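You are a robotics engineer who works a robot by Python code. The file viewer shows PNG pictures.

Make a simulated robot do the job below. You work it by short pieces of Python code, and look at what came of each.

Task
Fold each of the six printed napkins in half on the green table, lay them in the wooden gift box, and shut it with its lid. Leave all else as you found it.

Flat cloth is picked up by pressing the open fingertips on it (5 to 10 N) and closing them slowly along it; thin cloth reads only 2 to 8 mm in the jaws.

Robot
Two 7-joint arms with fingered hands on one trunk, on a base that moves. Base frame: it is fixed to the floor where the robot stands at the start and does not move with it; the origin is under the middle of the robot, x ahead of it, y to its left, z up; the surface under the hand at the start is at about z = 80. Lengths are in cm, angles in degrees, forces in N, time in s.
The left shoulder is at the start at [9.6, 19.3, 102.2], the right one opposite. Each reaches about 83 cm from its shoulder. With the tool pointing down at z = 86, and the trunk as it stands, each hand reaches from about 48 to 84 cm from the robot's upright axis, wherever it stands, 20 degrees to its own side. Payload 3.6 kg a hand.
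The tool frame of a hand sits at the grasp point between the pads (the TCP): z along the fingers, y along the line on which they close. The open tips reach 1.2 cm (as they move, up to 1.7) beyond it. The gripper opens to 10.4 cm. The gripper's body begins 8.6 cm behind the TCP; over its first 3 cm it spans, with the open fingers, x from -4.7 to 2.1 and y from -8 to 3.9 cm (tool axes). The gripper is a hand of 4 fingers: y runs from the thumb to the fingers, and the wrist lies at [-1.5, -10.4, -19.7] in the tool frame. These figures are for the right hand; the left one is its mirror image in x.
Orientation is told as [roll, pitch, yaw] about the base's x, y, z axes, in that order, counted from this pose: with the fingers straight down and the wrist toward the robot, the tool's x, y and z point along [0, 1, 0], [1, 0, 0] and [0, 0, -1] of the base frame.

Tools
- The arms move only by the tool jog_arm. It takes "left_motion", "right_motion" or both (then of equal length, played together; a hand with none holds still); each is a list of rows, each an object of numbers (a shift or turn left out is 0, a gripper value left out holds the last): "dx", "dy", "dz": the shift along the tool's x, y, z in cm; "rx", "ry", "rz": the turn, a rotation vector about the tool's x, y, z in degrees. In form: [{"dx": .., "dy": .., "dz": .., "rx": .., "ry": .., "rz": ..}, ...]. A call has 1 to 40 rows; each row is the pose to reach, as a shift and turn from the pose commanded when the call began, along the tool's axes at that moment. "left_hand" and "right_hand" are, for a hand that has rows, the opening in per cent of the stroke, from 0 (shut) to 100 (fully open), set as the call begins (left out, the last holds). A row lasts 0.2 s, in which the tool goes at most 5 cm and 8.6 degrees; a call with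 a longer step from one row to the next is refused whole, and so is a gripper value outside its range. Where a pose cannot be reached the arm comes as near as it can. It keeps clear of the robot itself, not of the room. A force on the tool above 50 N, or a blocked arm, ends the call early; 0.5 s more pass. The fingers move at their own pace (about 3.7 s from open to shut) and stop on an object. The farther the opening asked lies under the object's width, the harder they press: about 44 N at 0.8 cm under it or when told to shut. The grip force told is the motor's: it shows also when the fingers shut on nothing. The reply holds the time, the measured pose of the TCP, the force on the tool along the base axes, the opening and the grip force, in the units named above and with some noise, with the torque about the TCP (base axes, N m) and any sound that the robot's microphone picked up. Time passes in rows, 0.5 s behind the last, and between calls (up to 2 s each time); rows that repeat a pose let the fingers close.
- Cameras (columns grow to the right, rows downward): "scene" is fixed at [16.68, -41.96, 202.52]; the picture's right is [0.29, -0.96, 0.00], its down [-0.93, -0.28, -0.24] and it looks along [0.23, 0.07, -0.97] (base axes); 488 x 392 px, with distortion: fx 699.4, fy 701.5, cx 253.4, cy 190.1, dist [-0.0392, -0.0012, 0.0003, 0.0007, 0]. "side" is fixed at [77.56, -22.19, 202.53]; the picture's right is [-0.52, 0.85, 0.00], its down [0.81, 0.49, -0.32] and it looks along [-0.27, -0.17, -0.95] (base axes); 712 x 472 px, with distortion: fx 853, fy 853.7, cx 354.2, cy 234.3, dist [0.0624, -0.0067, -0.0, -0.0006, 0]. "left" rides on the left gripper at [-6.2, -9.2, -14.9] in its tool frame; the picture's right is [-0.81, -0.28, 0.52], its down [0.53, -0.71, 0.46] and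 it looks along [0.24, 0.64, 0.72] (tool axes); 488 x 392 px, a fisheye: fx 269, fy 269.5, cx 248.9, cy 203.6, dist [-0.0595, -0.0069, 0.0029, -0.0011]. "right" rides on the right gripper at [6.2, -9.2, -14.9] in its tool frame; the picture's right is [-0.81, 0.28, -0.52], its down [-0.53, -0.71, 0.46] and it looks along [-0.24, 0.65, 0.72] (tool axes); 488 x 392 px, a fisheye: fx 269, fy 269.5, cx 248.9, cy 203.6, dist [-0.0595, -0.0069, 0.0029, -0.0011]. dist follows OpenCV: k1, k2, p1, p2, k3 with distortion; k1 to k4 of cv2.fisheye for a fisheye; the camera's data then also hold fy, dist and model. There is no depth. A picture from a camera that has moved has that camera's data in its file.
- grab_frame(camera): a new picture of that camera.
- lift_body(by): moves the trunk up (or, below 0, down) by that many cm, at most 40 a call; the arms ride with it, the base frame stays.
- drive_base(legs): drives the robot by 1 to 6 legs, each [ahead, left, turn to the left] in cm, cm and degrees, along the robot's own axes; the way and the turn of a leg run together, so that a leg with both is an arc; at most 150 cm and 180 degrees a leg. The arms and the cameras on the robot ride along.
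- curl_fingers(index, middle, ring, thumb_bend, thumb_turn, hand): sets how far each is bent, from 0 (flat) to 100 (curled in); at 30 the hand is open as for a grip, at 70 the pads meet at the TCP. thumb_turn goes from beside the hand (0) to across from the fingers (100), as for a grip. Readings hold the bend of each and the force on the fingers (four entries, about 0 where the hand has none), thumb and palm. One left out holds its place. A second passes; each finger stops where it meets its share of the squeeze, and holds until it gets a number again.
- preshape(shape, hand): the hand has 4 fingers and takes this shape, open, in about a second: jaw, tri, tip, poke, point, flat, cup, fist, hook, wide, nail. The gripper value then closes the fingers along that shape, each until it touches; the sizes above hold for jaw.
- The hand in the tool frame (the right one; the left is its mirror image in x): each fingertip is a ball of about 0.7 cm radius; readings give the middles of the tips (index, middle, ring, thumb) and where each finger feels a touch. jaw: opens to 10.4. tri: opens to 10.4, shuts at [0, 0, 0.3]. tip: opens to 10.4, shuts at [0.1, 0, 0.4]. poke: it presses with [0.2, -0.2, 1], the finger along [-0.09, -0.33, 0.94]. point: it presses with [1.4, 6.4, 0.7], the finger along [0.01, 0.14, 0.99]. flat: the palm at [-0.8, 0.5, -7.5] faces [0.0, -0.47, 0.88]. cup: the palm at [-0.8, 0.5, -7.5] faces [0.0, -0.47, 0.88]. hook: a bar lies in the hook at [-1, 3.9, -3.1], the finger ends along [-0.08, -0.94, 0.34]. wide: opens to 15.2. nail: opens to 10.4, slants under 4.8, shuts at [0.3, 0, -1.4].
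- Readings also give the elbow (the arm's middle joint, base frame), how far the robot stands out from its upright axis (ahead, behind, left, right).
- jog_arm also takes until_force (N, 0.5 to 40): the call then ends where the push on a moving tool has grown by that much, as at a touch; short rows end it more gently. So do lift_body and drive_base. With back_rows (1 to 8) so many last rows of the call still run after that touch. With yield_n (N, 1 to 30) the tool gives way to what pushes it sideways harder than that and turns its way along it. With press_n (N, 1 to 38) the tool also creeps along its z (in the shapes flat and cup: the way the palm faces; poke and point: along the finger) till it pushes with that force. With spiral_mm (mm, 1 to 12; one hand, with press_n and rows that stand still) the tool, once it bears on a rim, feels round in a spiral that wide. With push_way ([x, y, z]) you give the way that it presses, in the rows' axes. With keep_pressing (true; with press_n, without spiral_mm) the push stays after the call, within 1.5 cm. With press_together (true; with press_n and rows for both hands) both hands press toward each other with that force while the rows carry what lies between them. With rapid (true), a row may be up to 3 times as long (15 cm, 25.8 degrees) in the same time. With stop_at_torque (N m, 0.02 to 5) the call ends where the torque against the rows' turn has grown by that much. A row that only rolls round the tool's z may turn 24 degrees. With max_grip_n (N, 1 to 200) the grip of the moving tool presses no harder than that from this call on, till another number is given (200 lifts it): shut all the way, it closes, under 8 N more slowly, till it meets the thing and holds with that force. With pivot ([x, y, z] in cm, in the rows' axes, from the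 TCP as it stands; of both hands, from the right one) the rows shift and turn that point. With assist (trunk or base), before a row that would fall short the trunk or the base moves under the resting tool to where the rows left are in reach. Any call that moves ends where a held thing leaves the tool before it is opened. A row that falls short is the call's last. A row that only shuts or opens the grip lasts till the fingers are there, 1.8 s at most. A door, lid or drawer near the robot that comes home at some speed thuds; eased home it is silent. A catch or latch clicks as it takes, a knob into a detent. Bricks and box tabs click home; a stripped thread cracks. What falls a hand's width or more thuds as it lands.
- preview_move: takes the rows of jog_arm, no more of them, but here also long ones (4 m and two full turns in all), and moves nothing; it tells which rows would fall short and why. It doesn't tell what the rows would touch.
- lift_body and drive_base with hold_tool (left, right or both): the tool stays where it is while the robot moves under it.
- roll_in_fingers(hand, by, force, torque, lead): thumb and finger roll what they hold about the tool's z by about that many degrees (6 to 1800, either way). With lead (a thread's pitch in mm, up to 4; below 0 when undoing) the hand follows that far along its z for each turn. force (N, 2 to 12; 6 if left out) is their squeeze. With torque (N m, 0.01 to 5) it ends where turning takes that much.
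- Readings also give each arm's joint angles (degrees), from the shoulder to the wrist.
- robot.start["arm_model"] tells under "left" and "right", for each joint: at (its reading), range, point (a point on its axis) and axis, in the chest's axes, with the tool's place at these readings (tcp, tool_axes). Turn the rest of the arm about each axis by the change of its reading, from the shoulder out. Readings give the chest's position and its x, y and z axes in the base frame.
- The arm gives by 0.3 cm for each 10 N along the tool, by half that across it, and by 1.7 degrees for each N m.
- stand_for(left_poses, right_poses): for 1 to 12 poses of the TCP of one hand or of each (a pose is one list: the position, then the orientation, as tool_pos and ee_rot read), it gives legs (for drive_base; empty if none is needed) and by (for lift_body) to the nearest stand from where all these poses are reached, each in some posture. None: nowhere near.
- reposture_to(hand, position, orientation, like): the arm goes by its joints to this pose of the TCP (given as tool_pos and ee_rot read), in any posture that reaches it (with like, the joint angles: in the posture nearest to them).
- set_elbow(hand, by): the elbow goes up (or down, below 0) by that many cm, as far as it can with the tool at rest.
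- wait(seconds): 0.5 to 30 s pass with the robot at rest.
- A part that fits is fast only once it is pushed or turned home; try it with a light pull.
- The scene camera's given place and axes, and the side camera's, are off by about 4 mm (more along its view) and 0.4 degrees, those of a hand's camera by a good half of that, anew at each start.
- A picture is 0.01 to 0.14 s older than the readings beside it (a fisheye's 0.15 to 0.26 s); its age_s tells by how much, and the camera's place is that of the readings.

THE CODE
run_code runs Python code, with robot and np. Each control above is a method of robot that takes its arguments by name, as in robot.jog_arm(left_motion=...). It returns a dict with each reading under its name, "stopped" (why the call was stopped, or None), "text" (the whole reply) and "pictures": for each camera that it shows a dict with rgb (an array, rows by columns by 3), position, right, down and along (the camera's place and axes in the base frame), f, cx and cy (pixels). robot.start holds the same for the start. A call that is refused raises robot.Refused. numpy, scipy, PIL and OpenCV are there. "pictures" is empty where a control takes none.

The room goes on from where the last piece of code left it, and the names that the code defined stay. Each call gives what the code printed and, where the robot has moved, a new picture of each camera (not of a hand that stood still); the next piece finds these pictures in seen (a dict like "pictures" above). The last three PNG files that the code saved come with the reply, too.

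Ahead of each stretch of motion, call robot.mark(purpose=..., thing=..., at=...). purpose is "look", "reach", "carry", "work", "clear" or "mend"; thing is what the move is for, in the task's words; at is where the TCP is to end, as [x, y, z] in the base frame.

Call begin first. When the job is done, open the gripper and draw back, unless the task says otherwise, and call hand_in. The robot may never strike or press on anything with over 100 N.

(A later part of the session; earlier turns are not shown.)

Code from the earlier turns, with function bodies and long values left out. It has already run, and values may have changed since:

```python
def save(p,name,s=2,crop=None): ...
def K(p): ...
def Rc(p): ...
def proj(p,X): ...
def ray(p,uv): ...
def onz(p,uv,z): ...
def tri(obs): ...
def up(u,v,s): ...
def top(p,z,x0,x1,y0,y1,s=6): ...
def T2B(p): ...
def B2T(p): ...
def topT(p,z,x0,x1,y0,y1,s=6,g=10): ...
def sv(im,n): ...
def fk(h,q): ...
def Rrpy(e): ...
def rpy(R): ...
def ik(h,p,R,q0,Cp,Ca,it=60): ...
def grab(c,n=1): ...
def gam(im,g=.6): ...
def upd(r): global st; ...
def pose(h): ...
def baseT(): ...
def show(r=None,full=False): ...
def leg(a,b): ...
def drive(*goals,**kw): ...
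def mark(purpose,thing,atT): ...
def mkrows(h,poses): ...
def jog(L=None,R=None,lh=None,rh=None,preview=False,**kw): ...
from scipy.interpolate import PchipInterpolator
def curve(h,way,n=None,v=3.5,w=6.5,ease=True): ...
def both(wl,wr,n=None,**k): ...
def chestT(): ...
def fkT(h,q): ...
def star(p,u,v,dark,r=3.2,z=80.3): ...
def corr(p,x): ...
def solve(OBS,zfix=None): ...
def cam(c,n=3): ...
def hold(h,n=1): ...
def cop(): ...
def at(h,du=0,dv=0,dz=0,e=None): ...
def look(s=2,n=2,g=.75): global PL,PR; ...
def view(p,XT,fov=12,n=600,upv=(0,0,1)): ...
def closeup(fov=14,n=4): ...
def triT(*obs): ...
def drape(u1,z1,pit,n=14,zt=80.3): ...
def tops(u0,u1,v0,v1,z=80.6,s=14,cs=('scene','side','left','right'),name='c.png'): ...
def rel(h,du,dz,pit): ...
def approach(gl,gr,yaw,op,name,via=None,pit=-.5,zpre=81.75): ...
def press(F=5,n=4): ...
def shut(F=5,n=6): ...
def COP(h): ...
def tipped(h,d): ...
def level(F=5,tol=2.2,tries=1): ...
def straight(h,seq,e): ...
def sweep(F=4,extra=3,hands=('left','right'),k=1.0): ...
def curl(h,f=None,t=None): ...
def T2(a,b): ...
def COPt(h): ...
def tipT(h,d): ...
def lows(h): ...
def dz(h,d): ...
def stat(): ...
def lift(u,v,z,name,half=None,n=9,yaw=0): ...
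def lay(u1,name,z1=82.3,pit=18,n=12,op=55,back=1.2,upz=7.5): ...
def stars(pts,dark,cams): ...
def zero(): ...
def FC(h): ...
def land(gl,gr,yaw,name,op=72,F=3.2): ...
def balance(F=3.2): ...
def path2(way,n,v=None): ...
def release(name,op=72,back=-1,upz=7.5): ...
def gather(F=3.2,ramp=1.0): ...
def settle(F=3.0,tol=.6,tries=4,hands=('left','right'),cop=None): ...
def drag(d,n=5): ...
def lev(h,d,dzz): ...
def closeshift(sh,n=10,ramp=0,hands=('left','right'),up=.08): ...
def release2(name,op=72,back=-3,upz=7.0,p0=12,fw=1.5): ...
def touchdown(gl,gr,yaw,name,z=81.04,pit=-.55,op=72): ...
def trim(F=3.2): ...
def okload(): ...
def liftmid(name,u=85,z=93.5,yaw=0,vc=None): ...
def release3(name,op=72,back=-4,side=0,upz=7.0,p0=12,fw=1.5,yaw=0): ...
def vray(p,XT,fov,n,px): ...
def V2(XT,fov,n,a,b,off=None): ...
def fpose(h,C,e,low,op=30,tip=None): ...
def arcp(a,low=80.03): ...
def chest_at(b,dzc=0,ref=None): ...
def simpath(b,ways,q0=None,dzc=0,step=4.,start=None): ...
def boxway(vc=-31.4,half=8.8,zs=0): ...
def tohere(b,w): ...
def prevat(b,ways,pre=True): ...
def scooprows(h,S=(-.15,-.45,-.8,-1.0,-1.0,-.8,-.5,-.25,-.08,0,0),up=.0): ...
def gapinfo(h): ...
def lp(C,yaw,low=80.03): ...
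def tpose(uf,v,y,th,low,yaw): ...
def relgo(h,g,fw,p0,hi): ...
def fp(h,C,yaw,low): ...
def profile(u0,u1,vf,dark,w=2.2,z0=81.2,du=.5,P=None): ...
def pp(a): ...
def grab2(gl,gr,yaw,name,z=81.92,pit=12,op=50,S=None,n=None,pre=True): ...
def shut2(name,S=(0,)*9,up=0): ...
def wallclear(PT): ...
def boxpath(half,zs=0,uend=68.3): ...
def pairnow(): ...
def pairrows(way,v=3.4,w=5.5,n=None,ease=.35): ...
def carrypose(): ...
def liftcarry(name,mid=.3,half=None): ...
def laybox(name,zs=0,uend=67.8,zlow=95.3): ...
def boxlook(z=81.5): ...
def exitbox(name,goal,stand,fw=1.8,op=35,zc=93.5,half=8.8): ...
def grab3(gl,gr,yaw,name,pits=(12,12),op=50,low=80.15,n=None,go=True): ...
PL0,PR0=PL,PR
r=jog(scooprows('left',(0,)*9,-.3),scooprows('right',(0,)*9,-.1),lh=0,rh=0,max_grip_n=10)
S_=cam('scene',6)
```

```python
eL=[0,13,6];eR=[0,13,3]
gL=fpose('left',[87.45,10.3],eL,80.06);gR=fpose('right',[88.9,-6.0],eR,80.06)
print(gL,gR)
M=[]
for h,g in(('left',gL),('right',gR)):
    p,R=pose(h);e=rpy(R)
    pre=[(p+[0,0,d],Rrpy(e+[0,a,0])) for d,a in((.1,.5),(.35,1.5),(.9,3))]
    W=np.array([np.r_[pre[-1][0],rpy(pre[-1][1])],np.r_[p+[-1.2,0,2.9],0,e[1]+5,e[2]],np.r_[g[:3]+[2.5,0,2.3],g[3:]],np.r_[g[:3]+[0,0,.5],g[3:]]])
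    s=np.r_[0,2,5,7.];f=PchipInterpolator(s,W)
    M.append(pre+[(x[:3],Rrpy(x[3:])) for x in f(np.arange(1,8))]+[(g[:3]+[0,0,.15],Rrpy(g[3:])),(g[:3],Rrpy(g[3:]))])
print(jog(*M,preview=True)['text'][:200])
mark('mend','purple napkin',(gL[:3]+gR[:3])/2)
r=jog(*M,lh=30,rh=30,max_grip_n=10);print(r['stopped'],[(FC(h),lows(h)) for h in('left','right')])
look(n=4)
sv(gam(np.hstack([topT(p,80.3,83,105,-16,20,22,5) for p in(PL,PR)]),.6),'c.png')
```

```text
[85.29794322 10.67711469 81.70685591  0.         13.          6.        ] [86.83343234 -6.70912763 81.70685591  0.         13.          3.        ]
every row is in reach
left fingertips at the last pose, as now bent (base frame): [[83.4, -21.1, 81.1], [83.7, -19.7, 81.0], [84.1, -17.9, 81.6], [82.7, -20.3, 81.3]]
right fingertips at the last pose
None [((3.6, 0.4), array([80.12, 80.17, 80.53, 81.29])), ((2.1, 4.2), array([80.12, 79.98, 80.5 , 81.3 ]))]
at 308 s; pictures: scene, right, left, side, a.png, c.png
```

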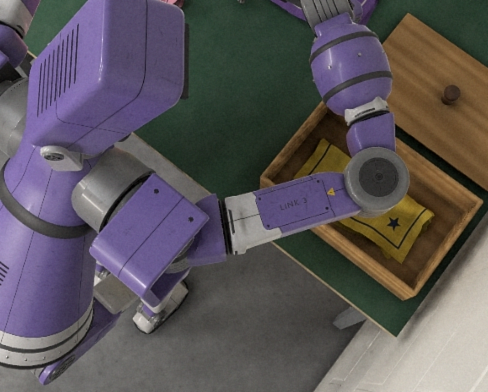

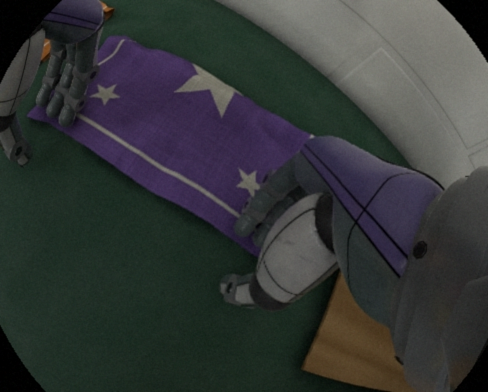

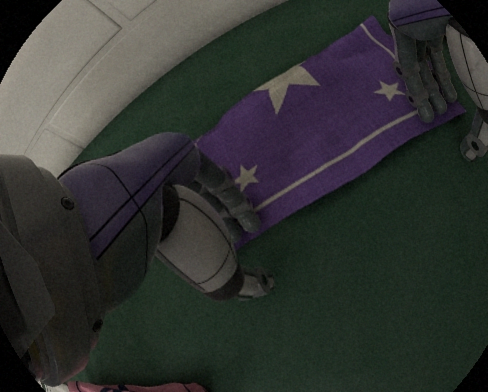

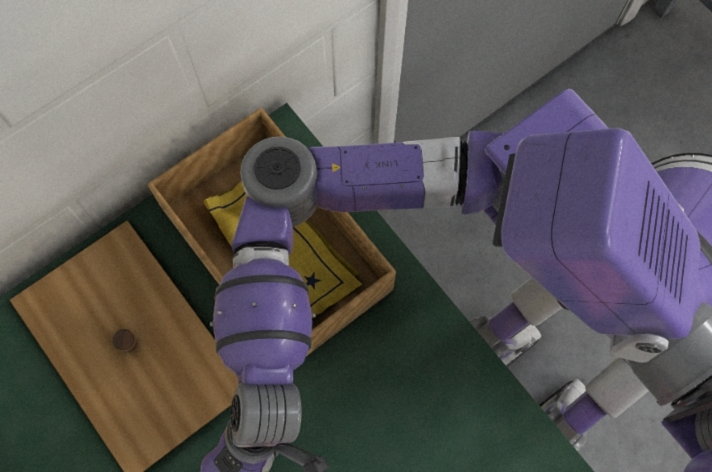

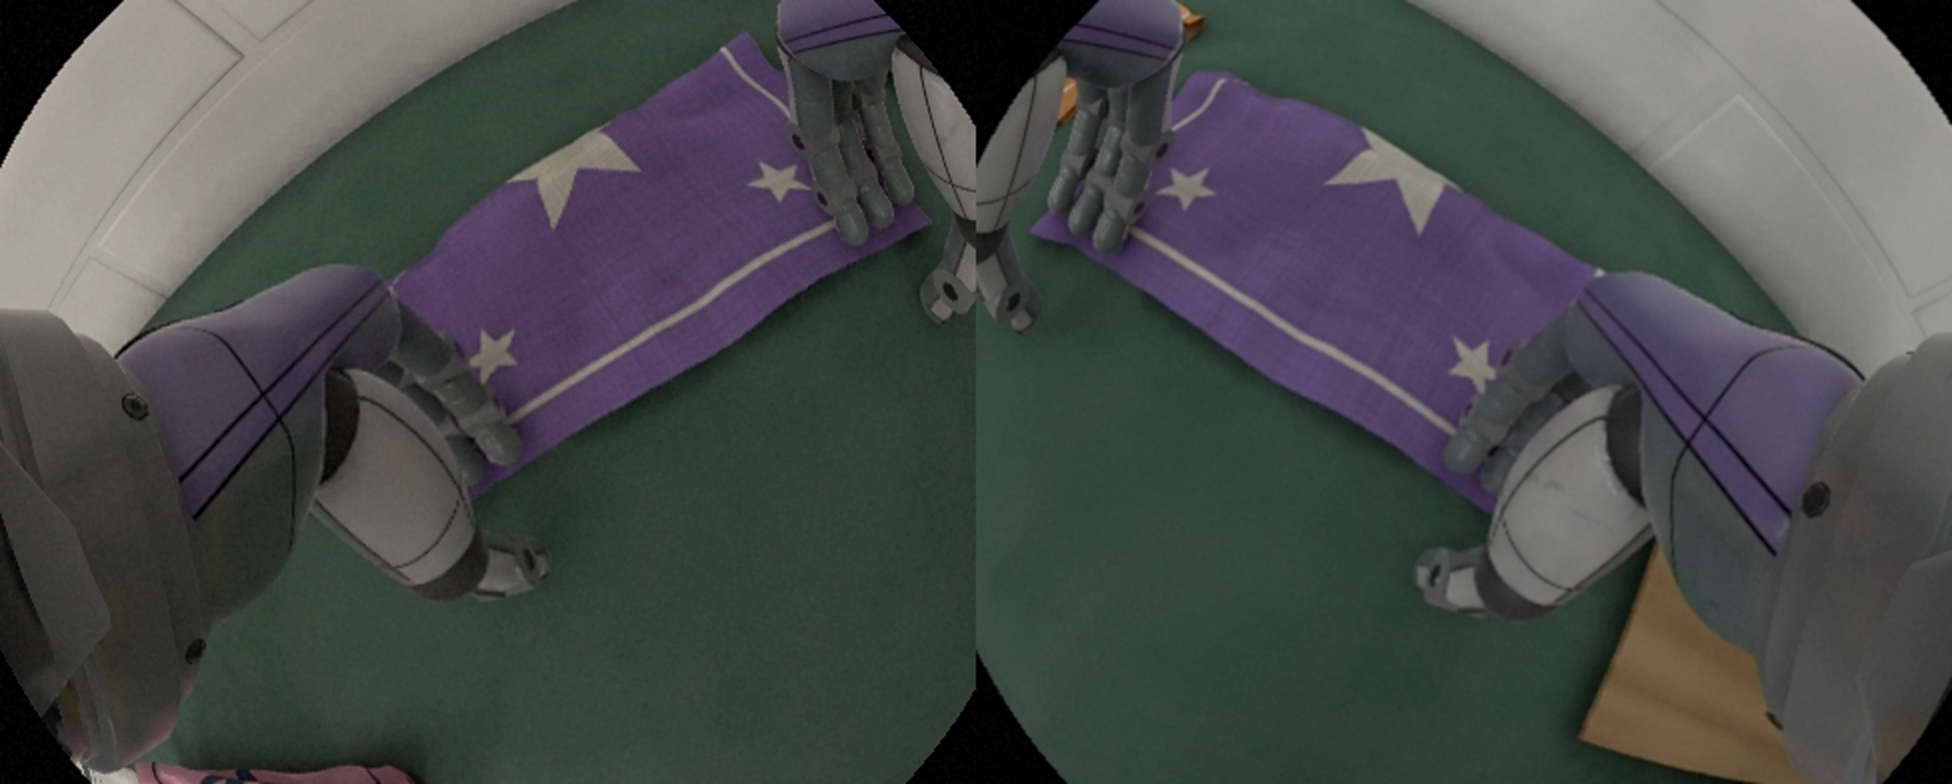

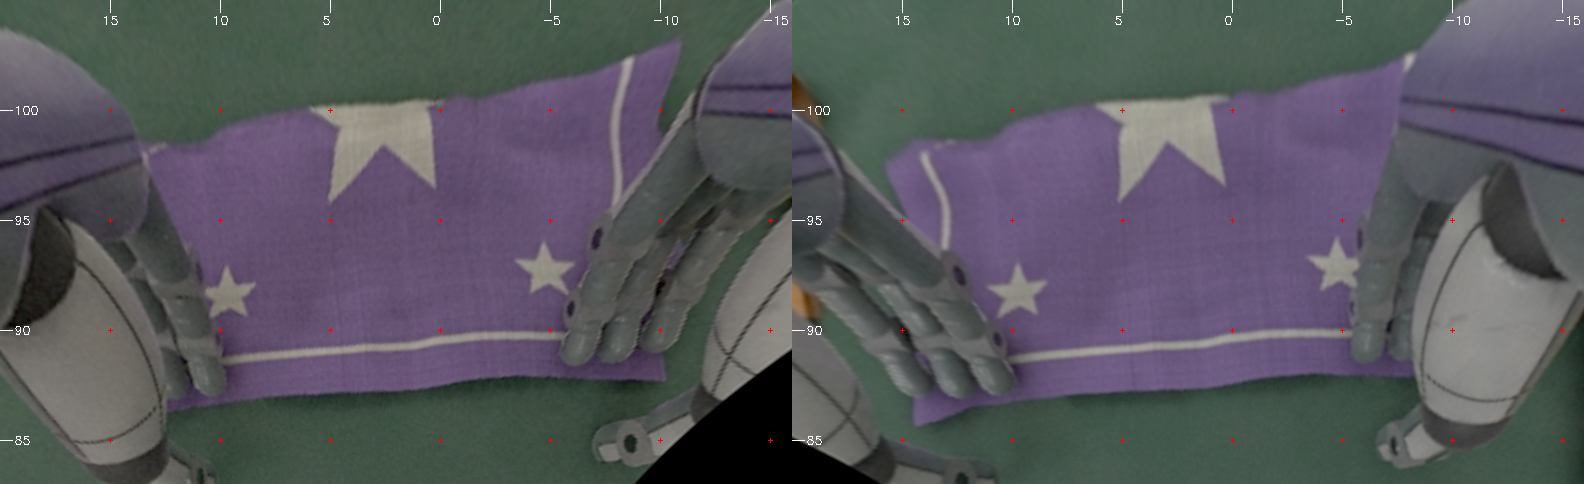

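```python
M=[]
for h,d,gz in(('left',np.array([2.0,-1.0,0]),[94.3,10.9]),('right',np.array([3.5,-1.0,0]),[97.2,-6.6])):
    p,R=pose(h);e=rpy(R);z=p[2]-(.1 if h=='left' else .08)
    q=np.r_[p[:2],z];rows=[(q+d*k,R) for k in(.1,.3,.55,.8,.95,1)]
    q=q+d
    rows+=[(q+[0,0,.7],R),(q+[.3,0,2.6],R),(np.r_[(q[:2]+gz)/2-[.8,0],86.6],Rrpy([0,9,7])),(np.r_[np.array(gz)-[1.5,0],87.6],Rrpy([0,5.5,8.5])),(np.r_[gz,87.5],Rrpy([0,3,9]))]
    M.append(rows)
print(jog(*M,preview=True)['text'][:30])
mark('mend','purple napkin',(M[0][5][0]+M[1][5][0])/2)
r=jog(*M);print(r['stopped'])
look(n=6)
sv(gam(np.hstack([topT(p,80.6,85,107,-16,20,22,5) for p in(PL,PR)]),.6),'c.png')
```

```text
every row is in reach
left fin
None
at 311 s; pictures: scene, right, left, side, a.png, c.png
```

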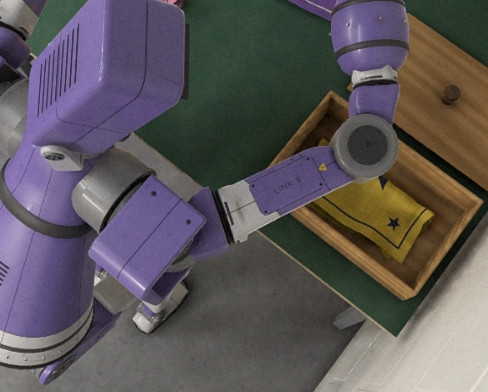

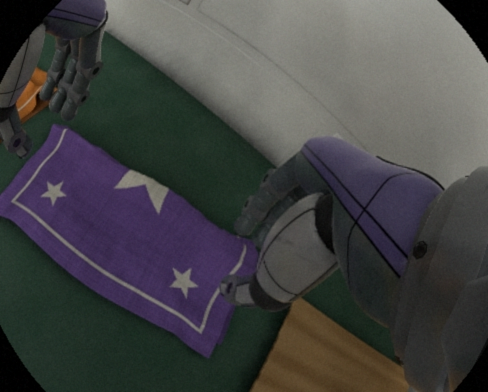

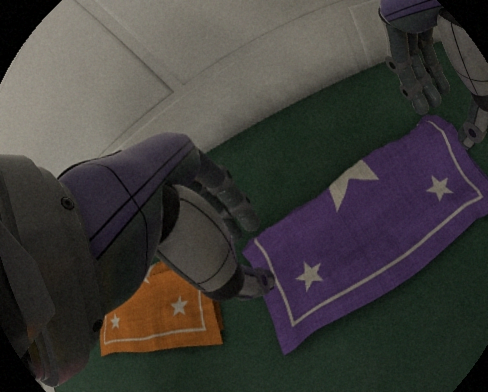

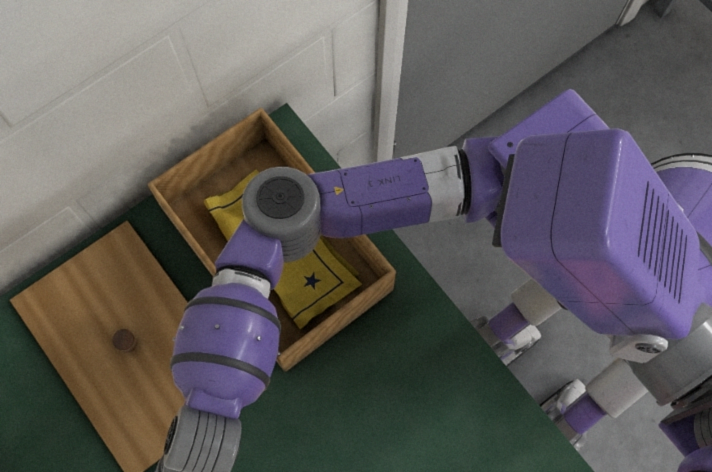

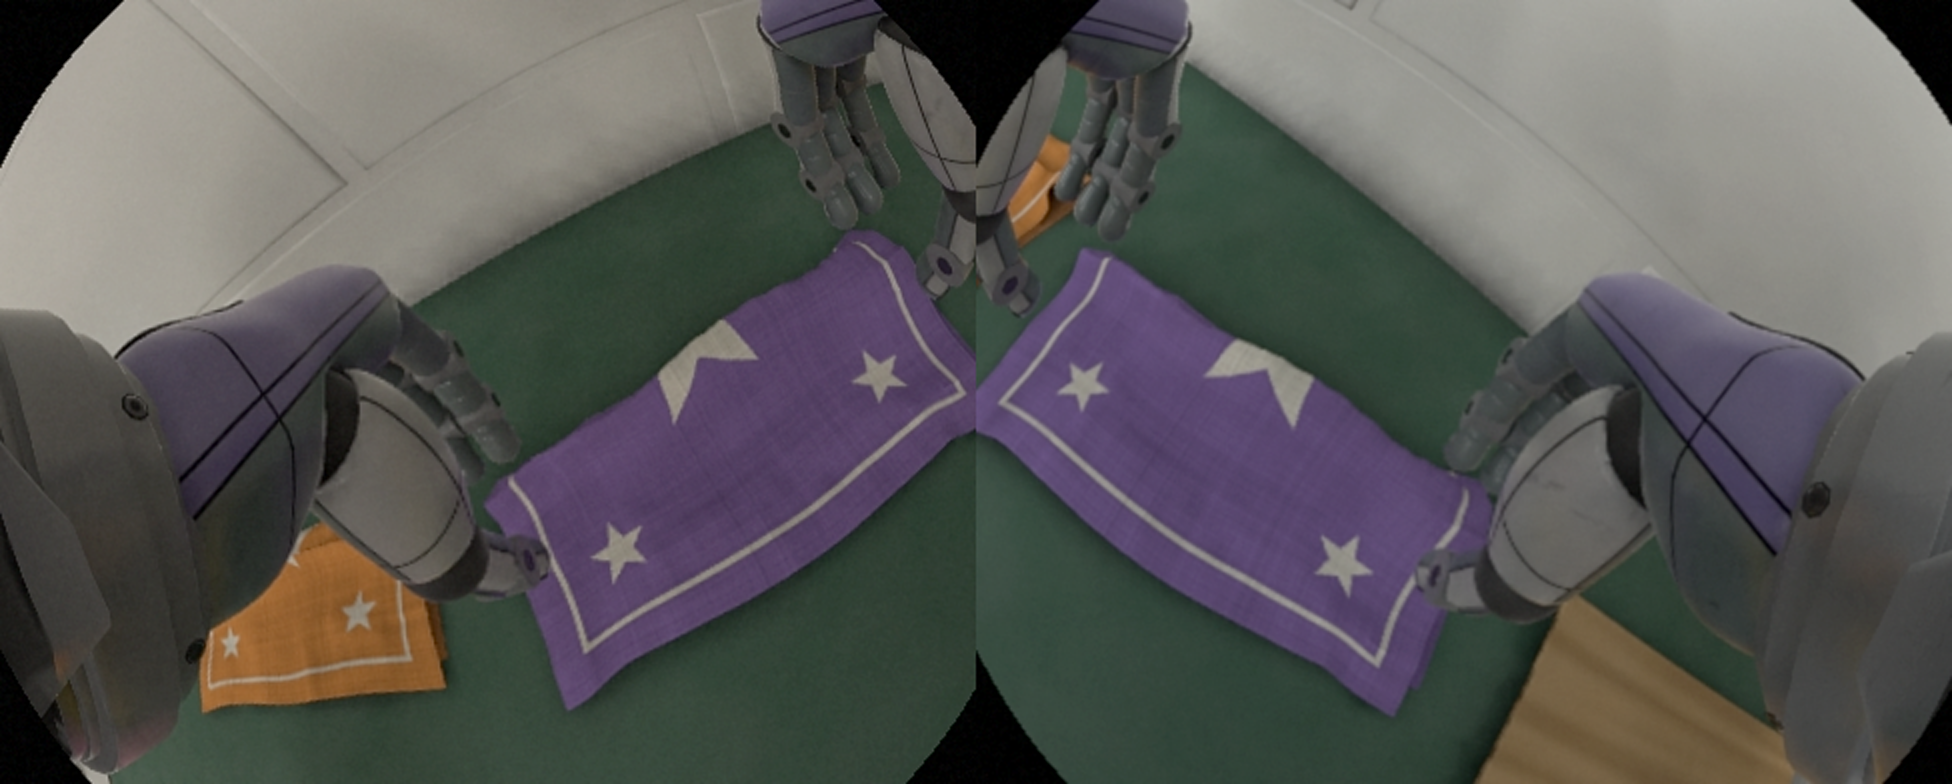

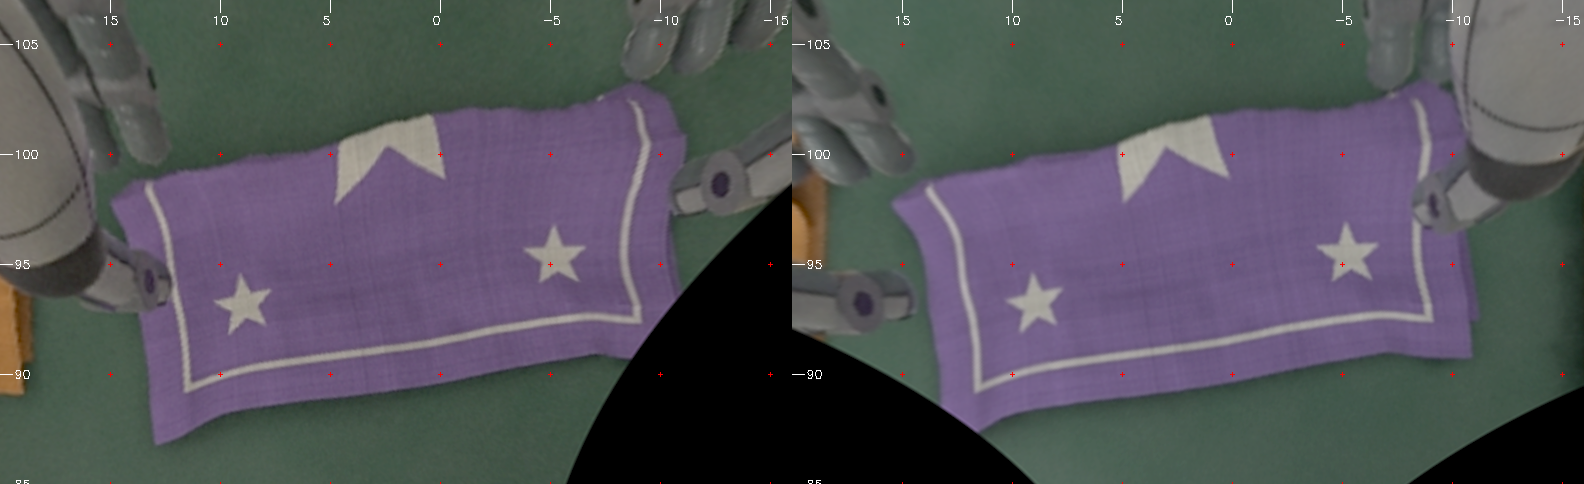

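```python
a=profile(90.5,99.5,lambda u:11.6+max(0,u-91)*.18,False,w=1.8);pp(a);print()
b=profile(93.5,103.5,lambda u:-8.6,False,w=1.8);pp(b)
# silhouette of crease with height from the two views: star points
sv(gam(np.vstack([np.hstack([view(PL,[97.5,11.5,81.3],12,480),view(PR,[97.5,11.5,81.3],12,480)]),np.hstack([view(PL,[100.5,-7,81.3],12,480),view(PR,[100.5,-7,81.3],12,480)])]),.55),'b.png')
sv(gam(np.vstack([np.hstack([topT(p,z,94,106,-14,18,24,5) for p in(PL,PR)]) for z in(81.5,82.3,83.1)]),.6),'c.png')
print(B2T(PL['position']),B2T(PR['position']))
```

```text
(90.6 11.4 80.9) (91.2 11.5 80.8) (91.7 11.7 80.6) (92.2 11.7 80.8) (92.7 11.8 80.8) (93.2 11.8 80.9) (93.6 11.9 81.1) (94.0 11.8 81.4) (94.6 12.0 81.1) (95.2 12.2 80.9) (95.8 12.3 80.8) (96.2 12.3 80.9) (96.6 12.4 81.2) (96.9 12.4 81.5) (97.1 12.4 81.9) (97.3 12.4 82.5)

(93.6 -8.7 80.6) (94.2 -8.7 80.4) (94.7 -8.6 80.3) (95.1 -8.5 80.4) (95.6 -8.4 80.4) (96.1 -8.4 80.6) (96.5 -8.3 80.9) (97.2 -8.6 80.4) (97.7 -8.6 80.6) (98.5 -8.2 82.1) (98.9 -8.2 82.4) (99.3 -8.2 82.5) (100.0 -8.3 82.1) (100.4 -8.2 82.2) (100.9 -8.2 82.1) (101.4 -8.0 81.9)
[ 86.69180511   3.63541723 102.6733687 ] [ 88.33332036  -1.84598912 102.93972195]
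at 311 s; pictures: b.png, c.png
```

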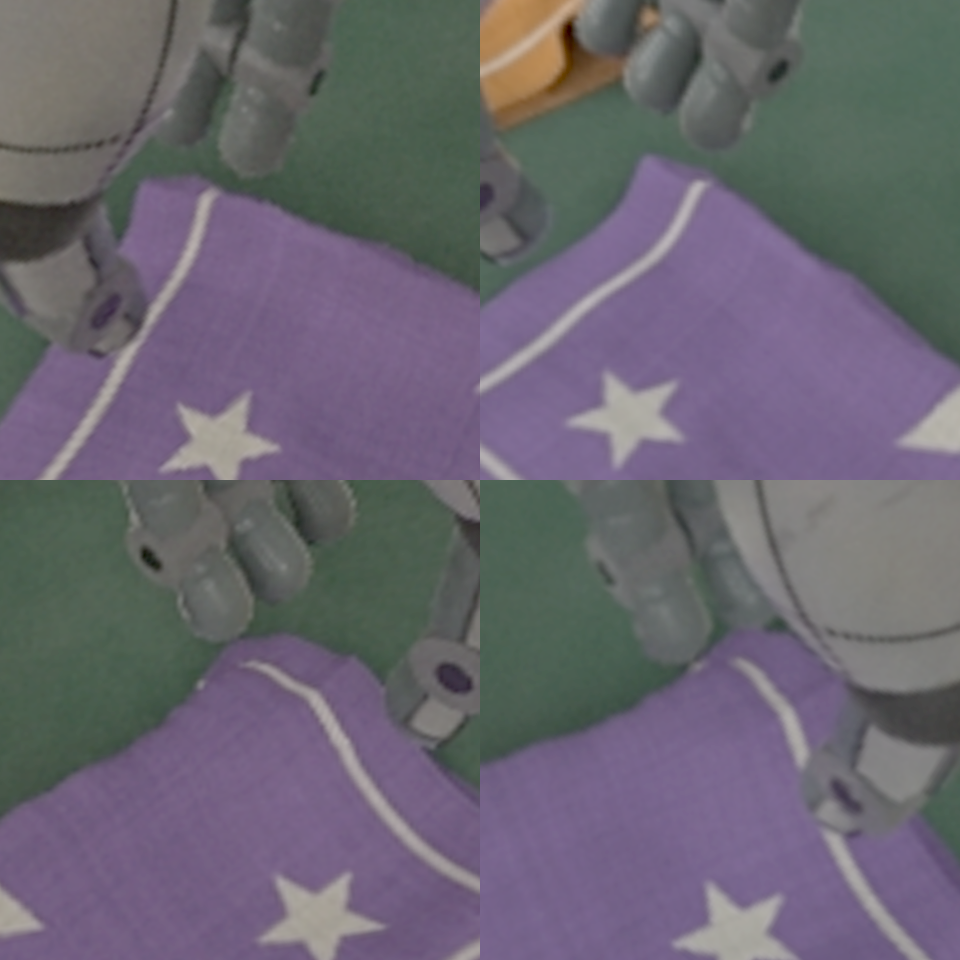

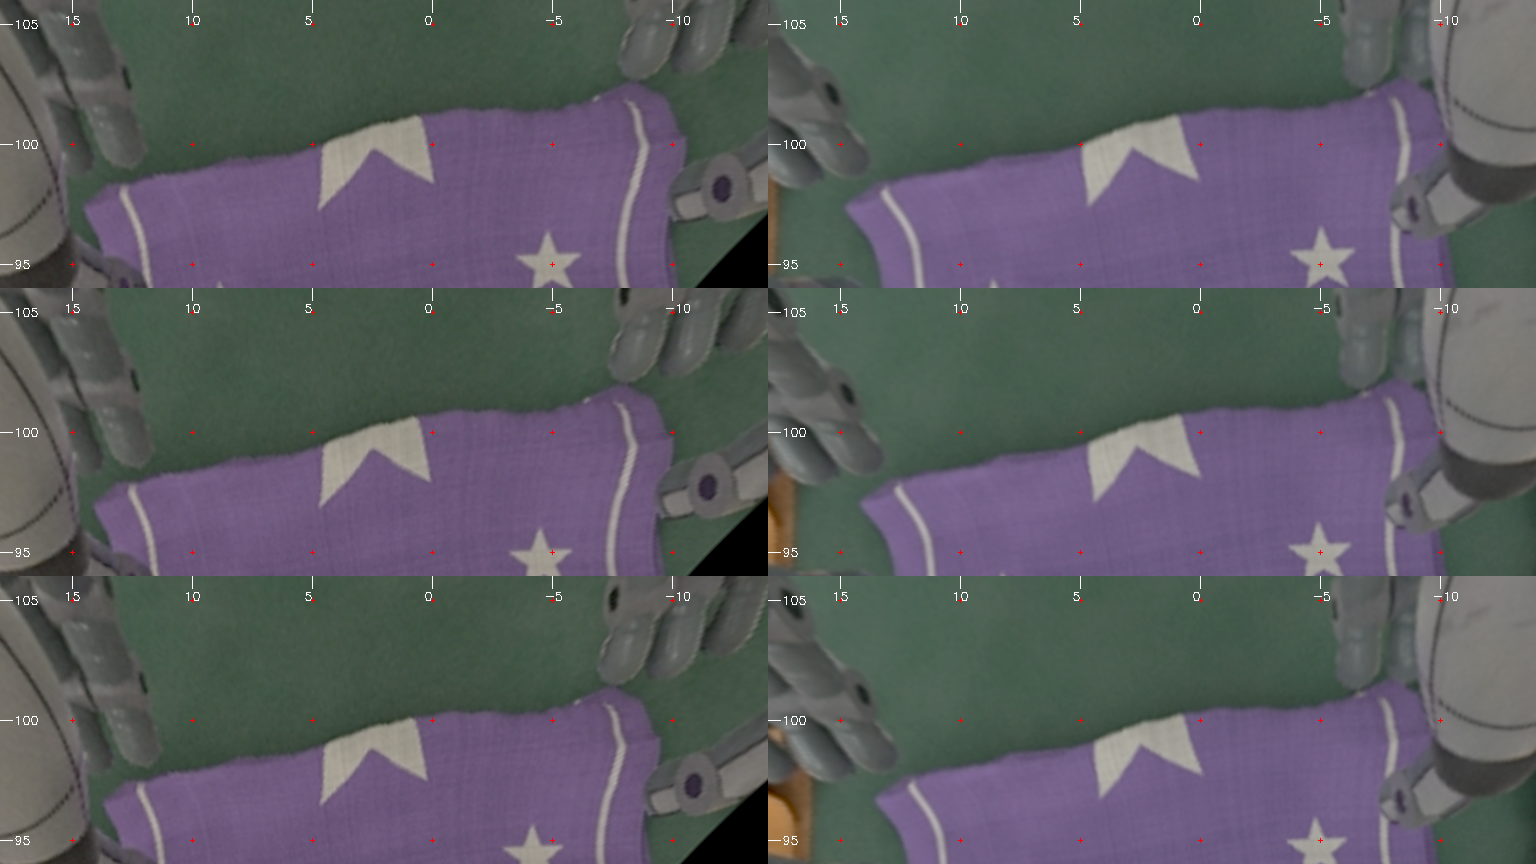

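```python
r=grab3([97.2,10.7],[100.1,-6.6],9.5,'purple napkin',pits=(2.5,2.5),op=55,low=80.12)
closeup(16)
```

```text
None [(array([97.24, 10.73, 81.39]), (0.1, 0.8), array([80.11, 80.19, 80.49, 80.66])), (array([100.06,  -6.57,  81.44]), (-0.1, -0.1), array([80.18, 80.2 , 80.58, 80.57]))]
at 312 s; pictures: scene, right, left, side, a.png, b.png
```

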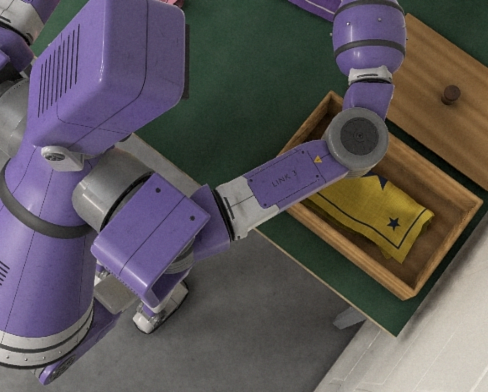

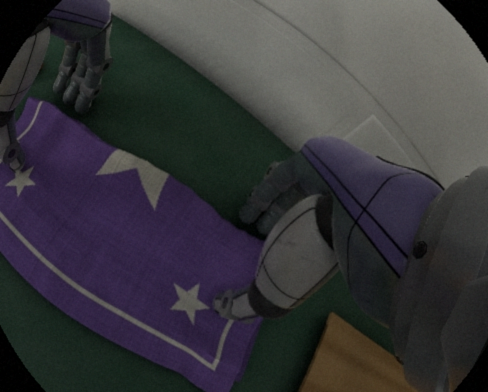

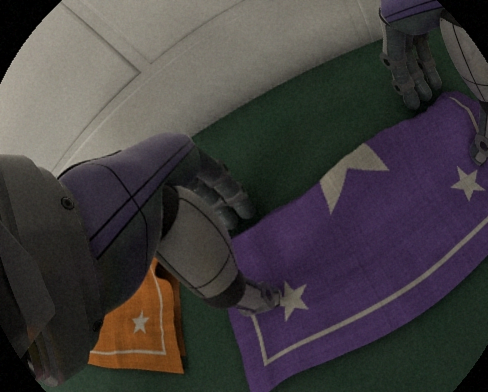

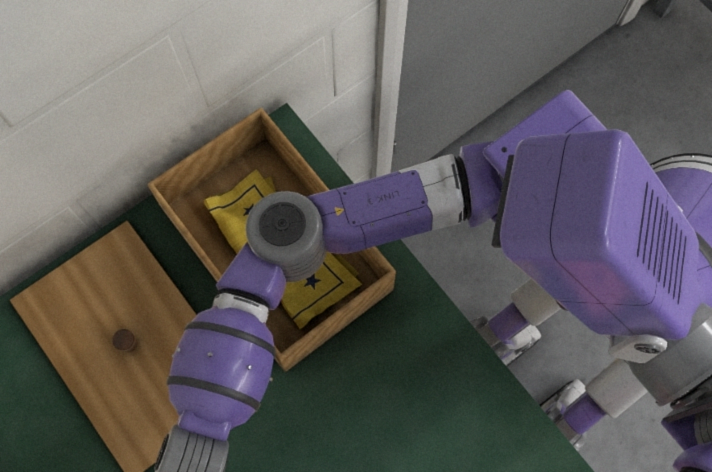

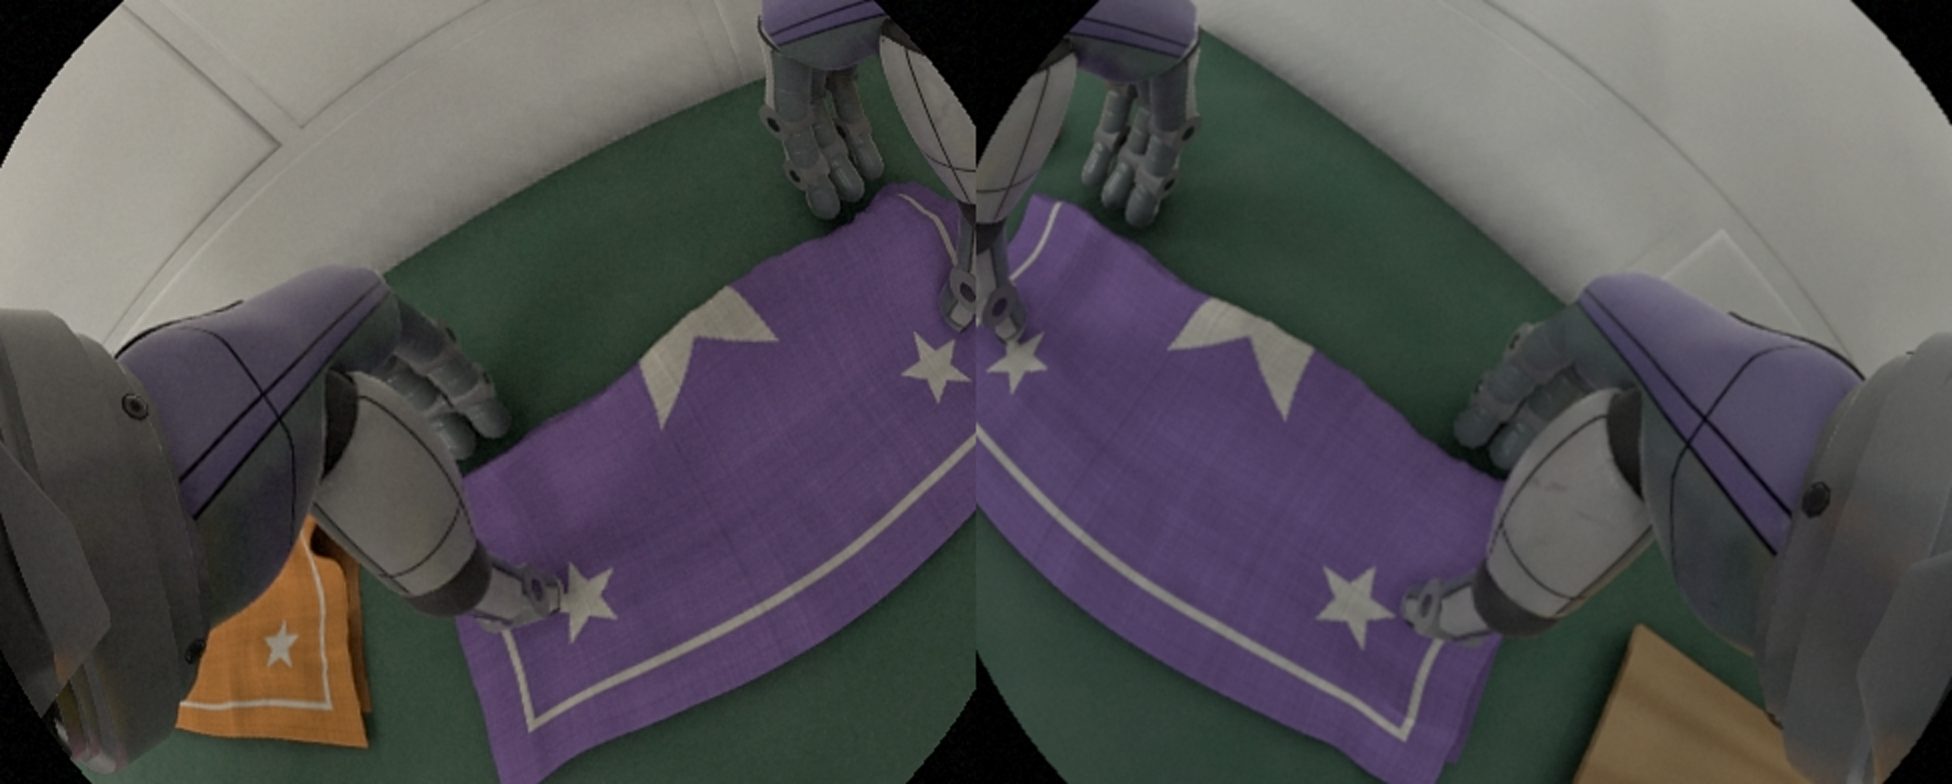

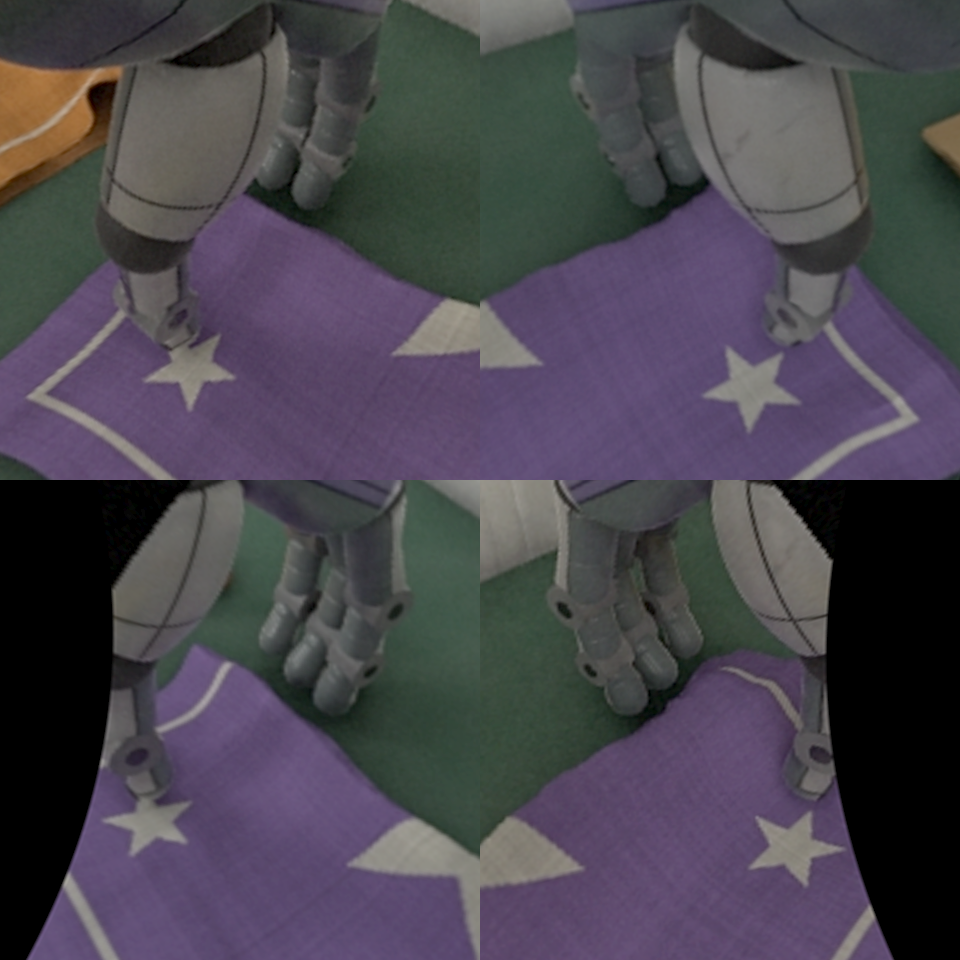

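```python
PL0,PR0=PL,PR
mark('reach','purple napkin',(pose('left')[0]+pose('right')[0])/2)
r=jog(scooprows('left',(0,)*9,-.08),scooprows('right',(0,)*9,-.12),lh=0,rh=0,max_grip_n=10)
print(r['stopped'],[(FC(h),gapinfo(h),lows(h)) for h in('left','right')])
closeup(16)
sv(gam(np.vstack([np.hstack([topT(p,80.5,83,105,-16,20,20,5) for p in q]) for q in((PL0,PR0),(PL,PR))]),.7),'c.png')
```

```text
None [((3.4, 0.8), ([1.62, 1.72], -1.02, 0.0, 10.1), array([80.25, 80.3 , 80.67, 80.37])), ((2.9, -0.3), ([1.54, 1.56], -0.88, 0.0, 10.0), array([80.26, 80.19, 80.61, 80.38]))]
at 317 s; pictures: scene, right, left, side, a.png, b.png, c.png
```

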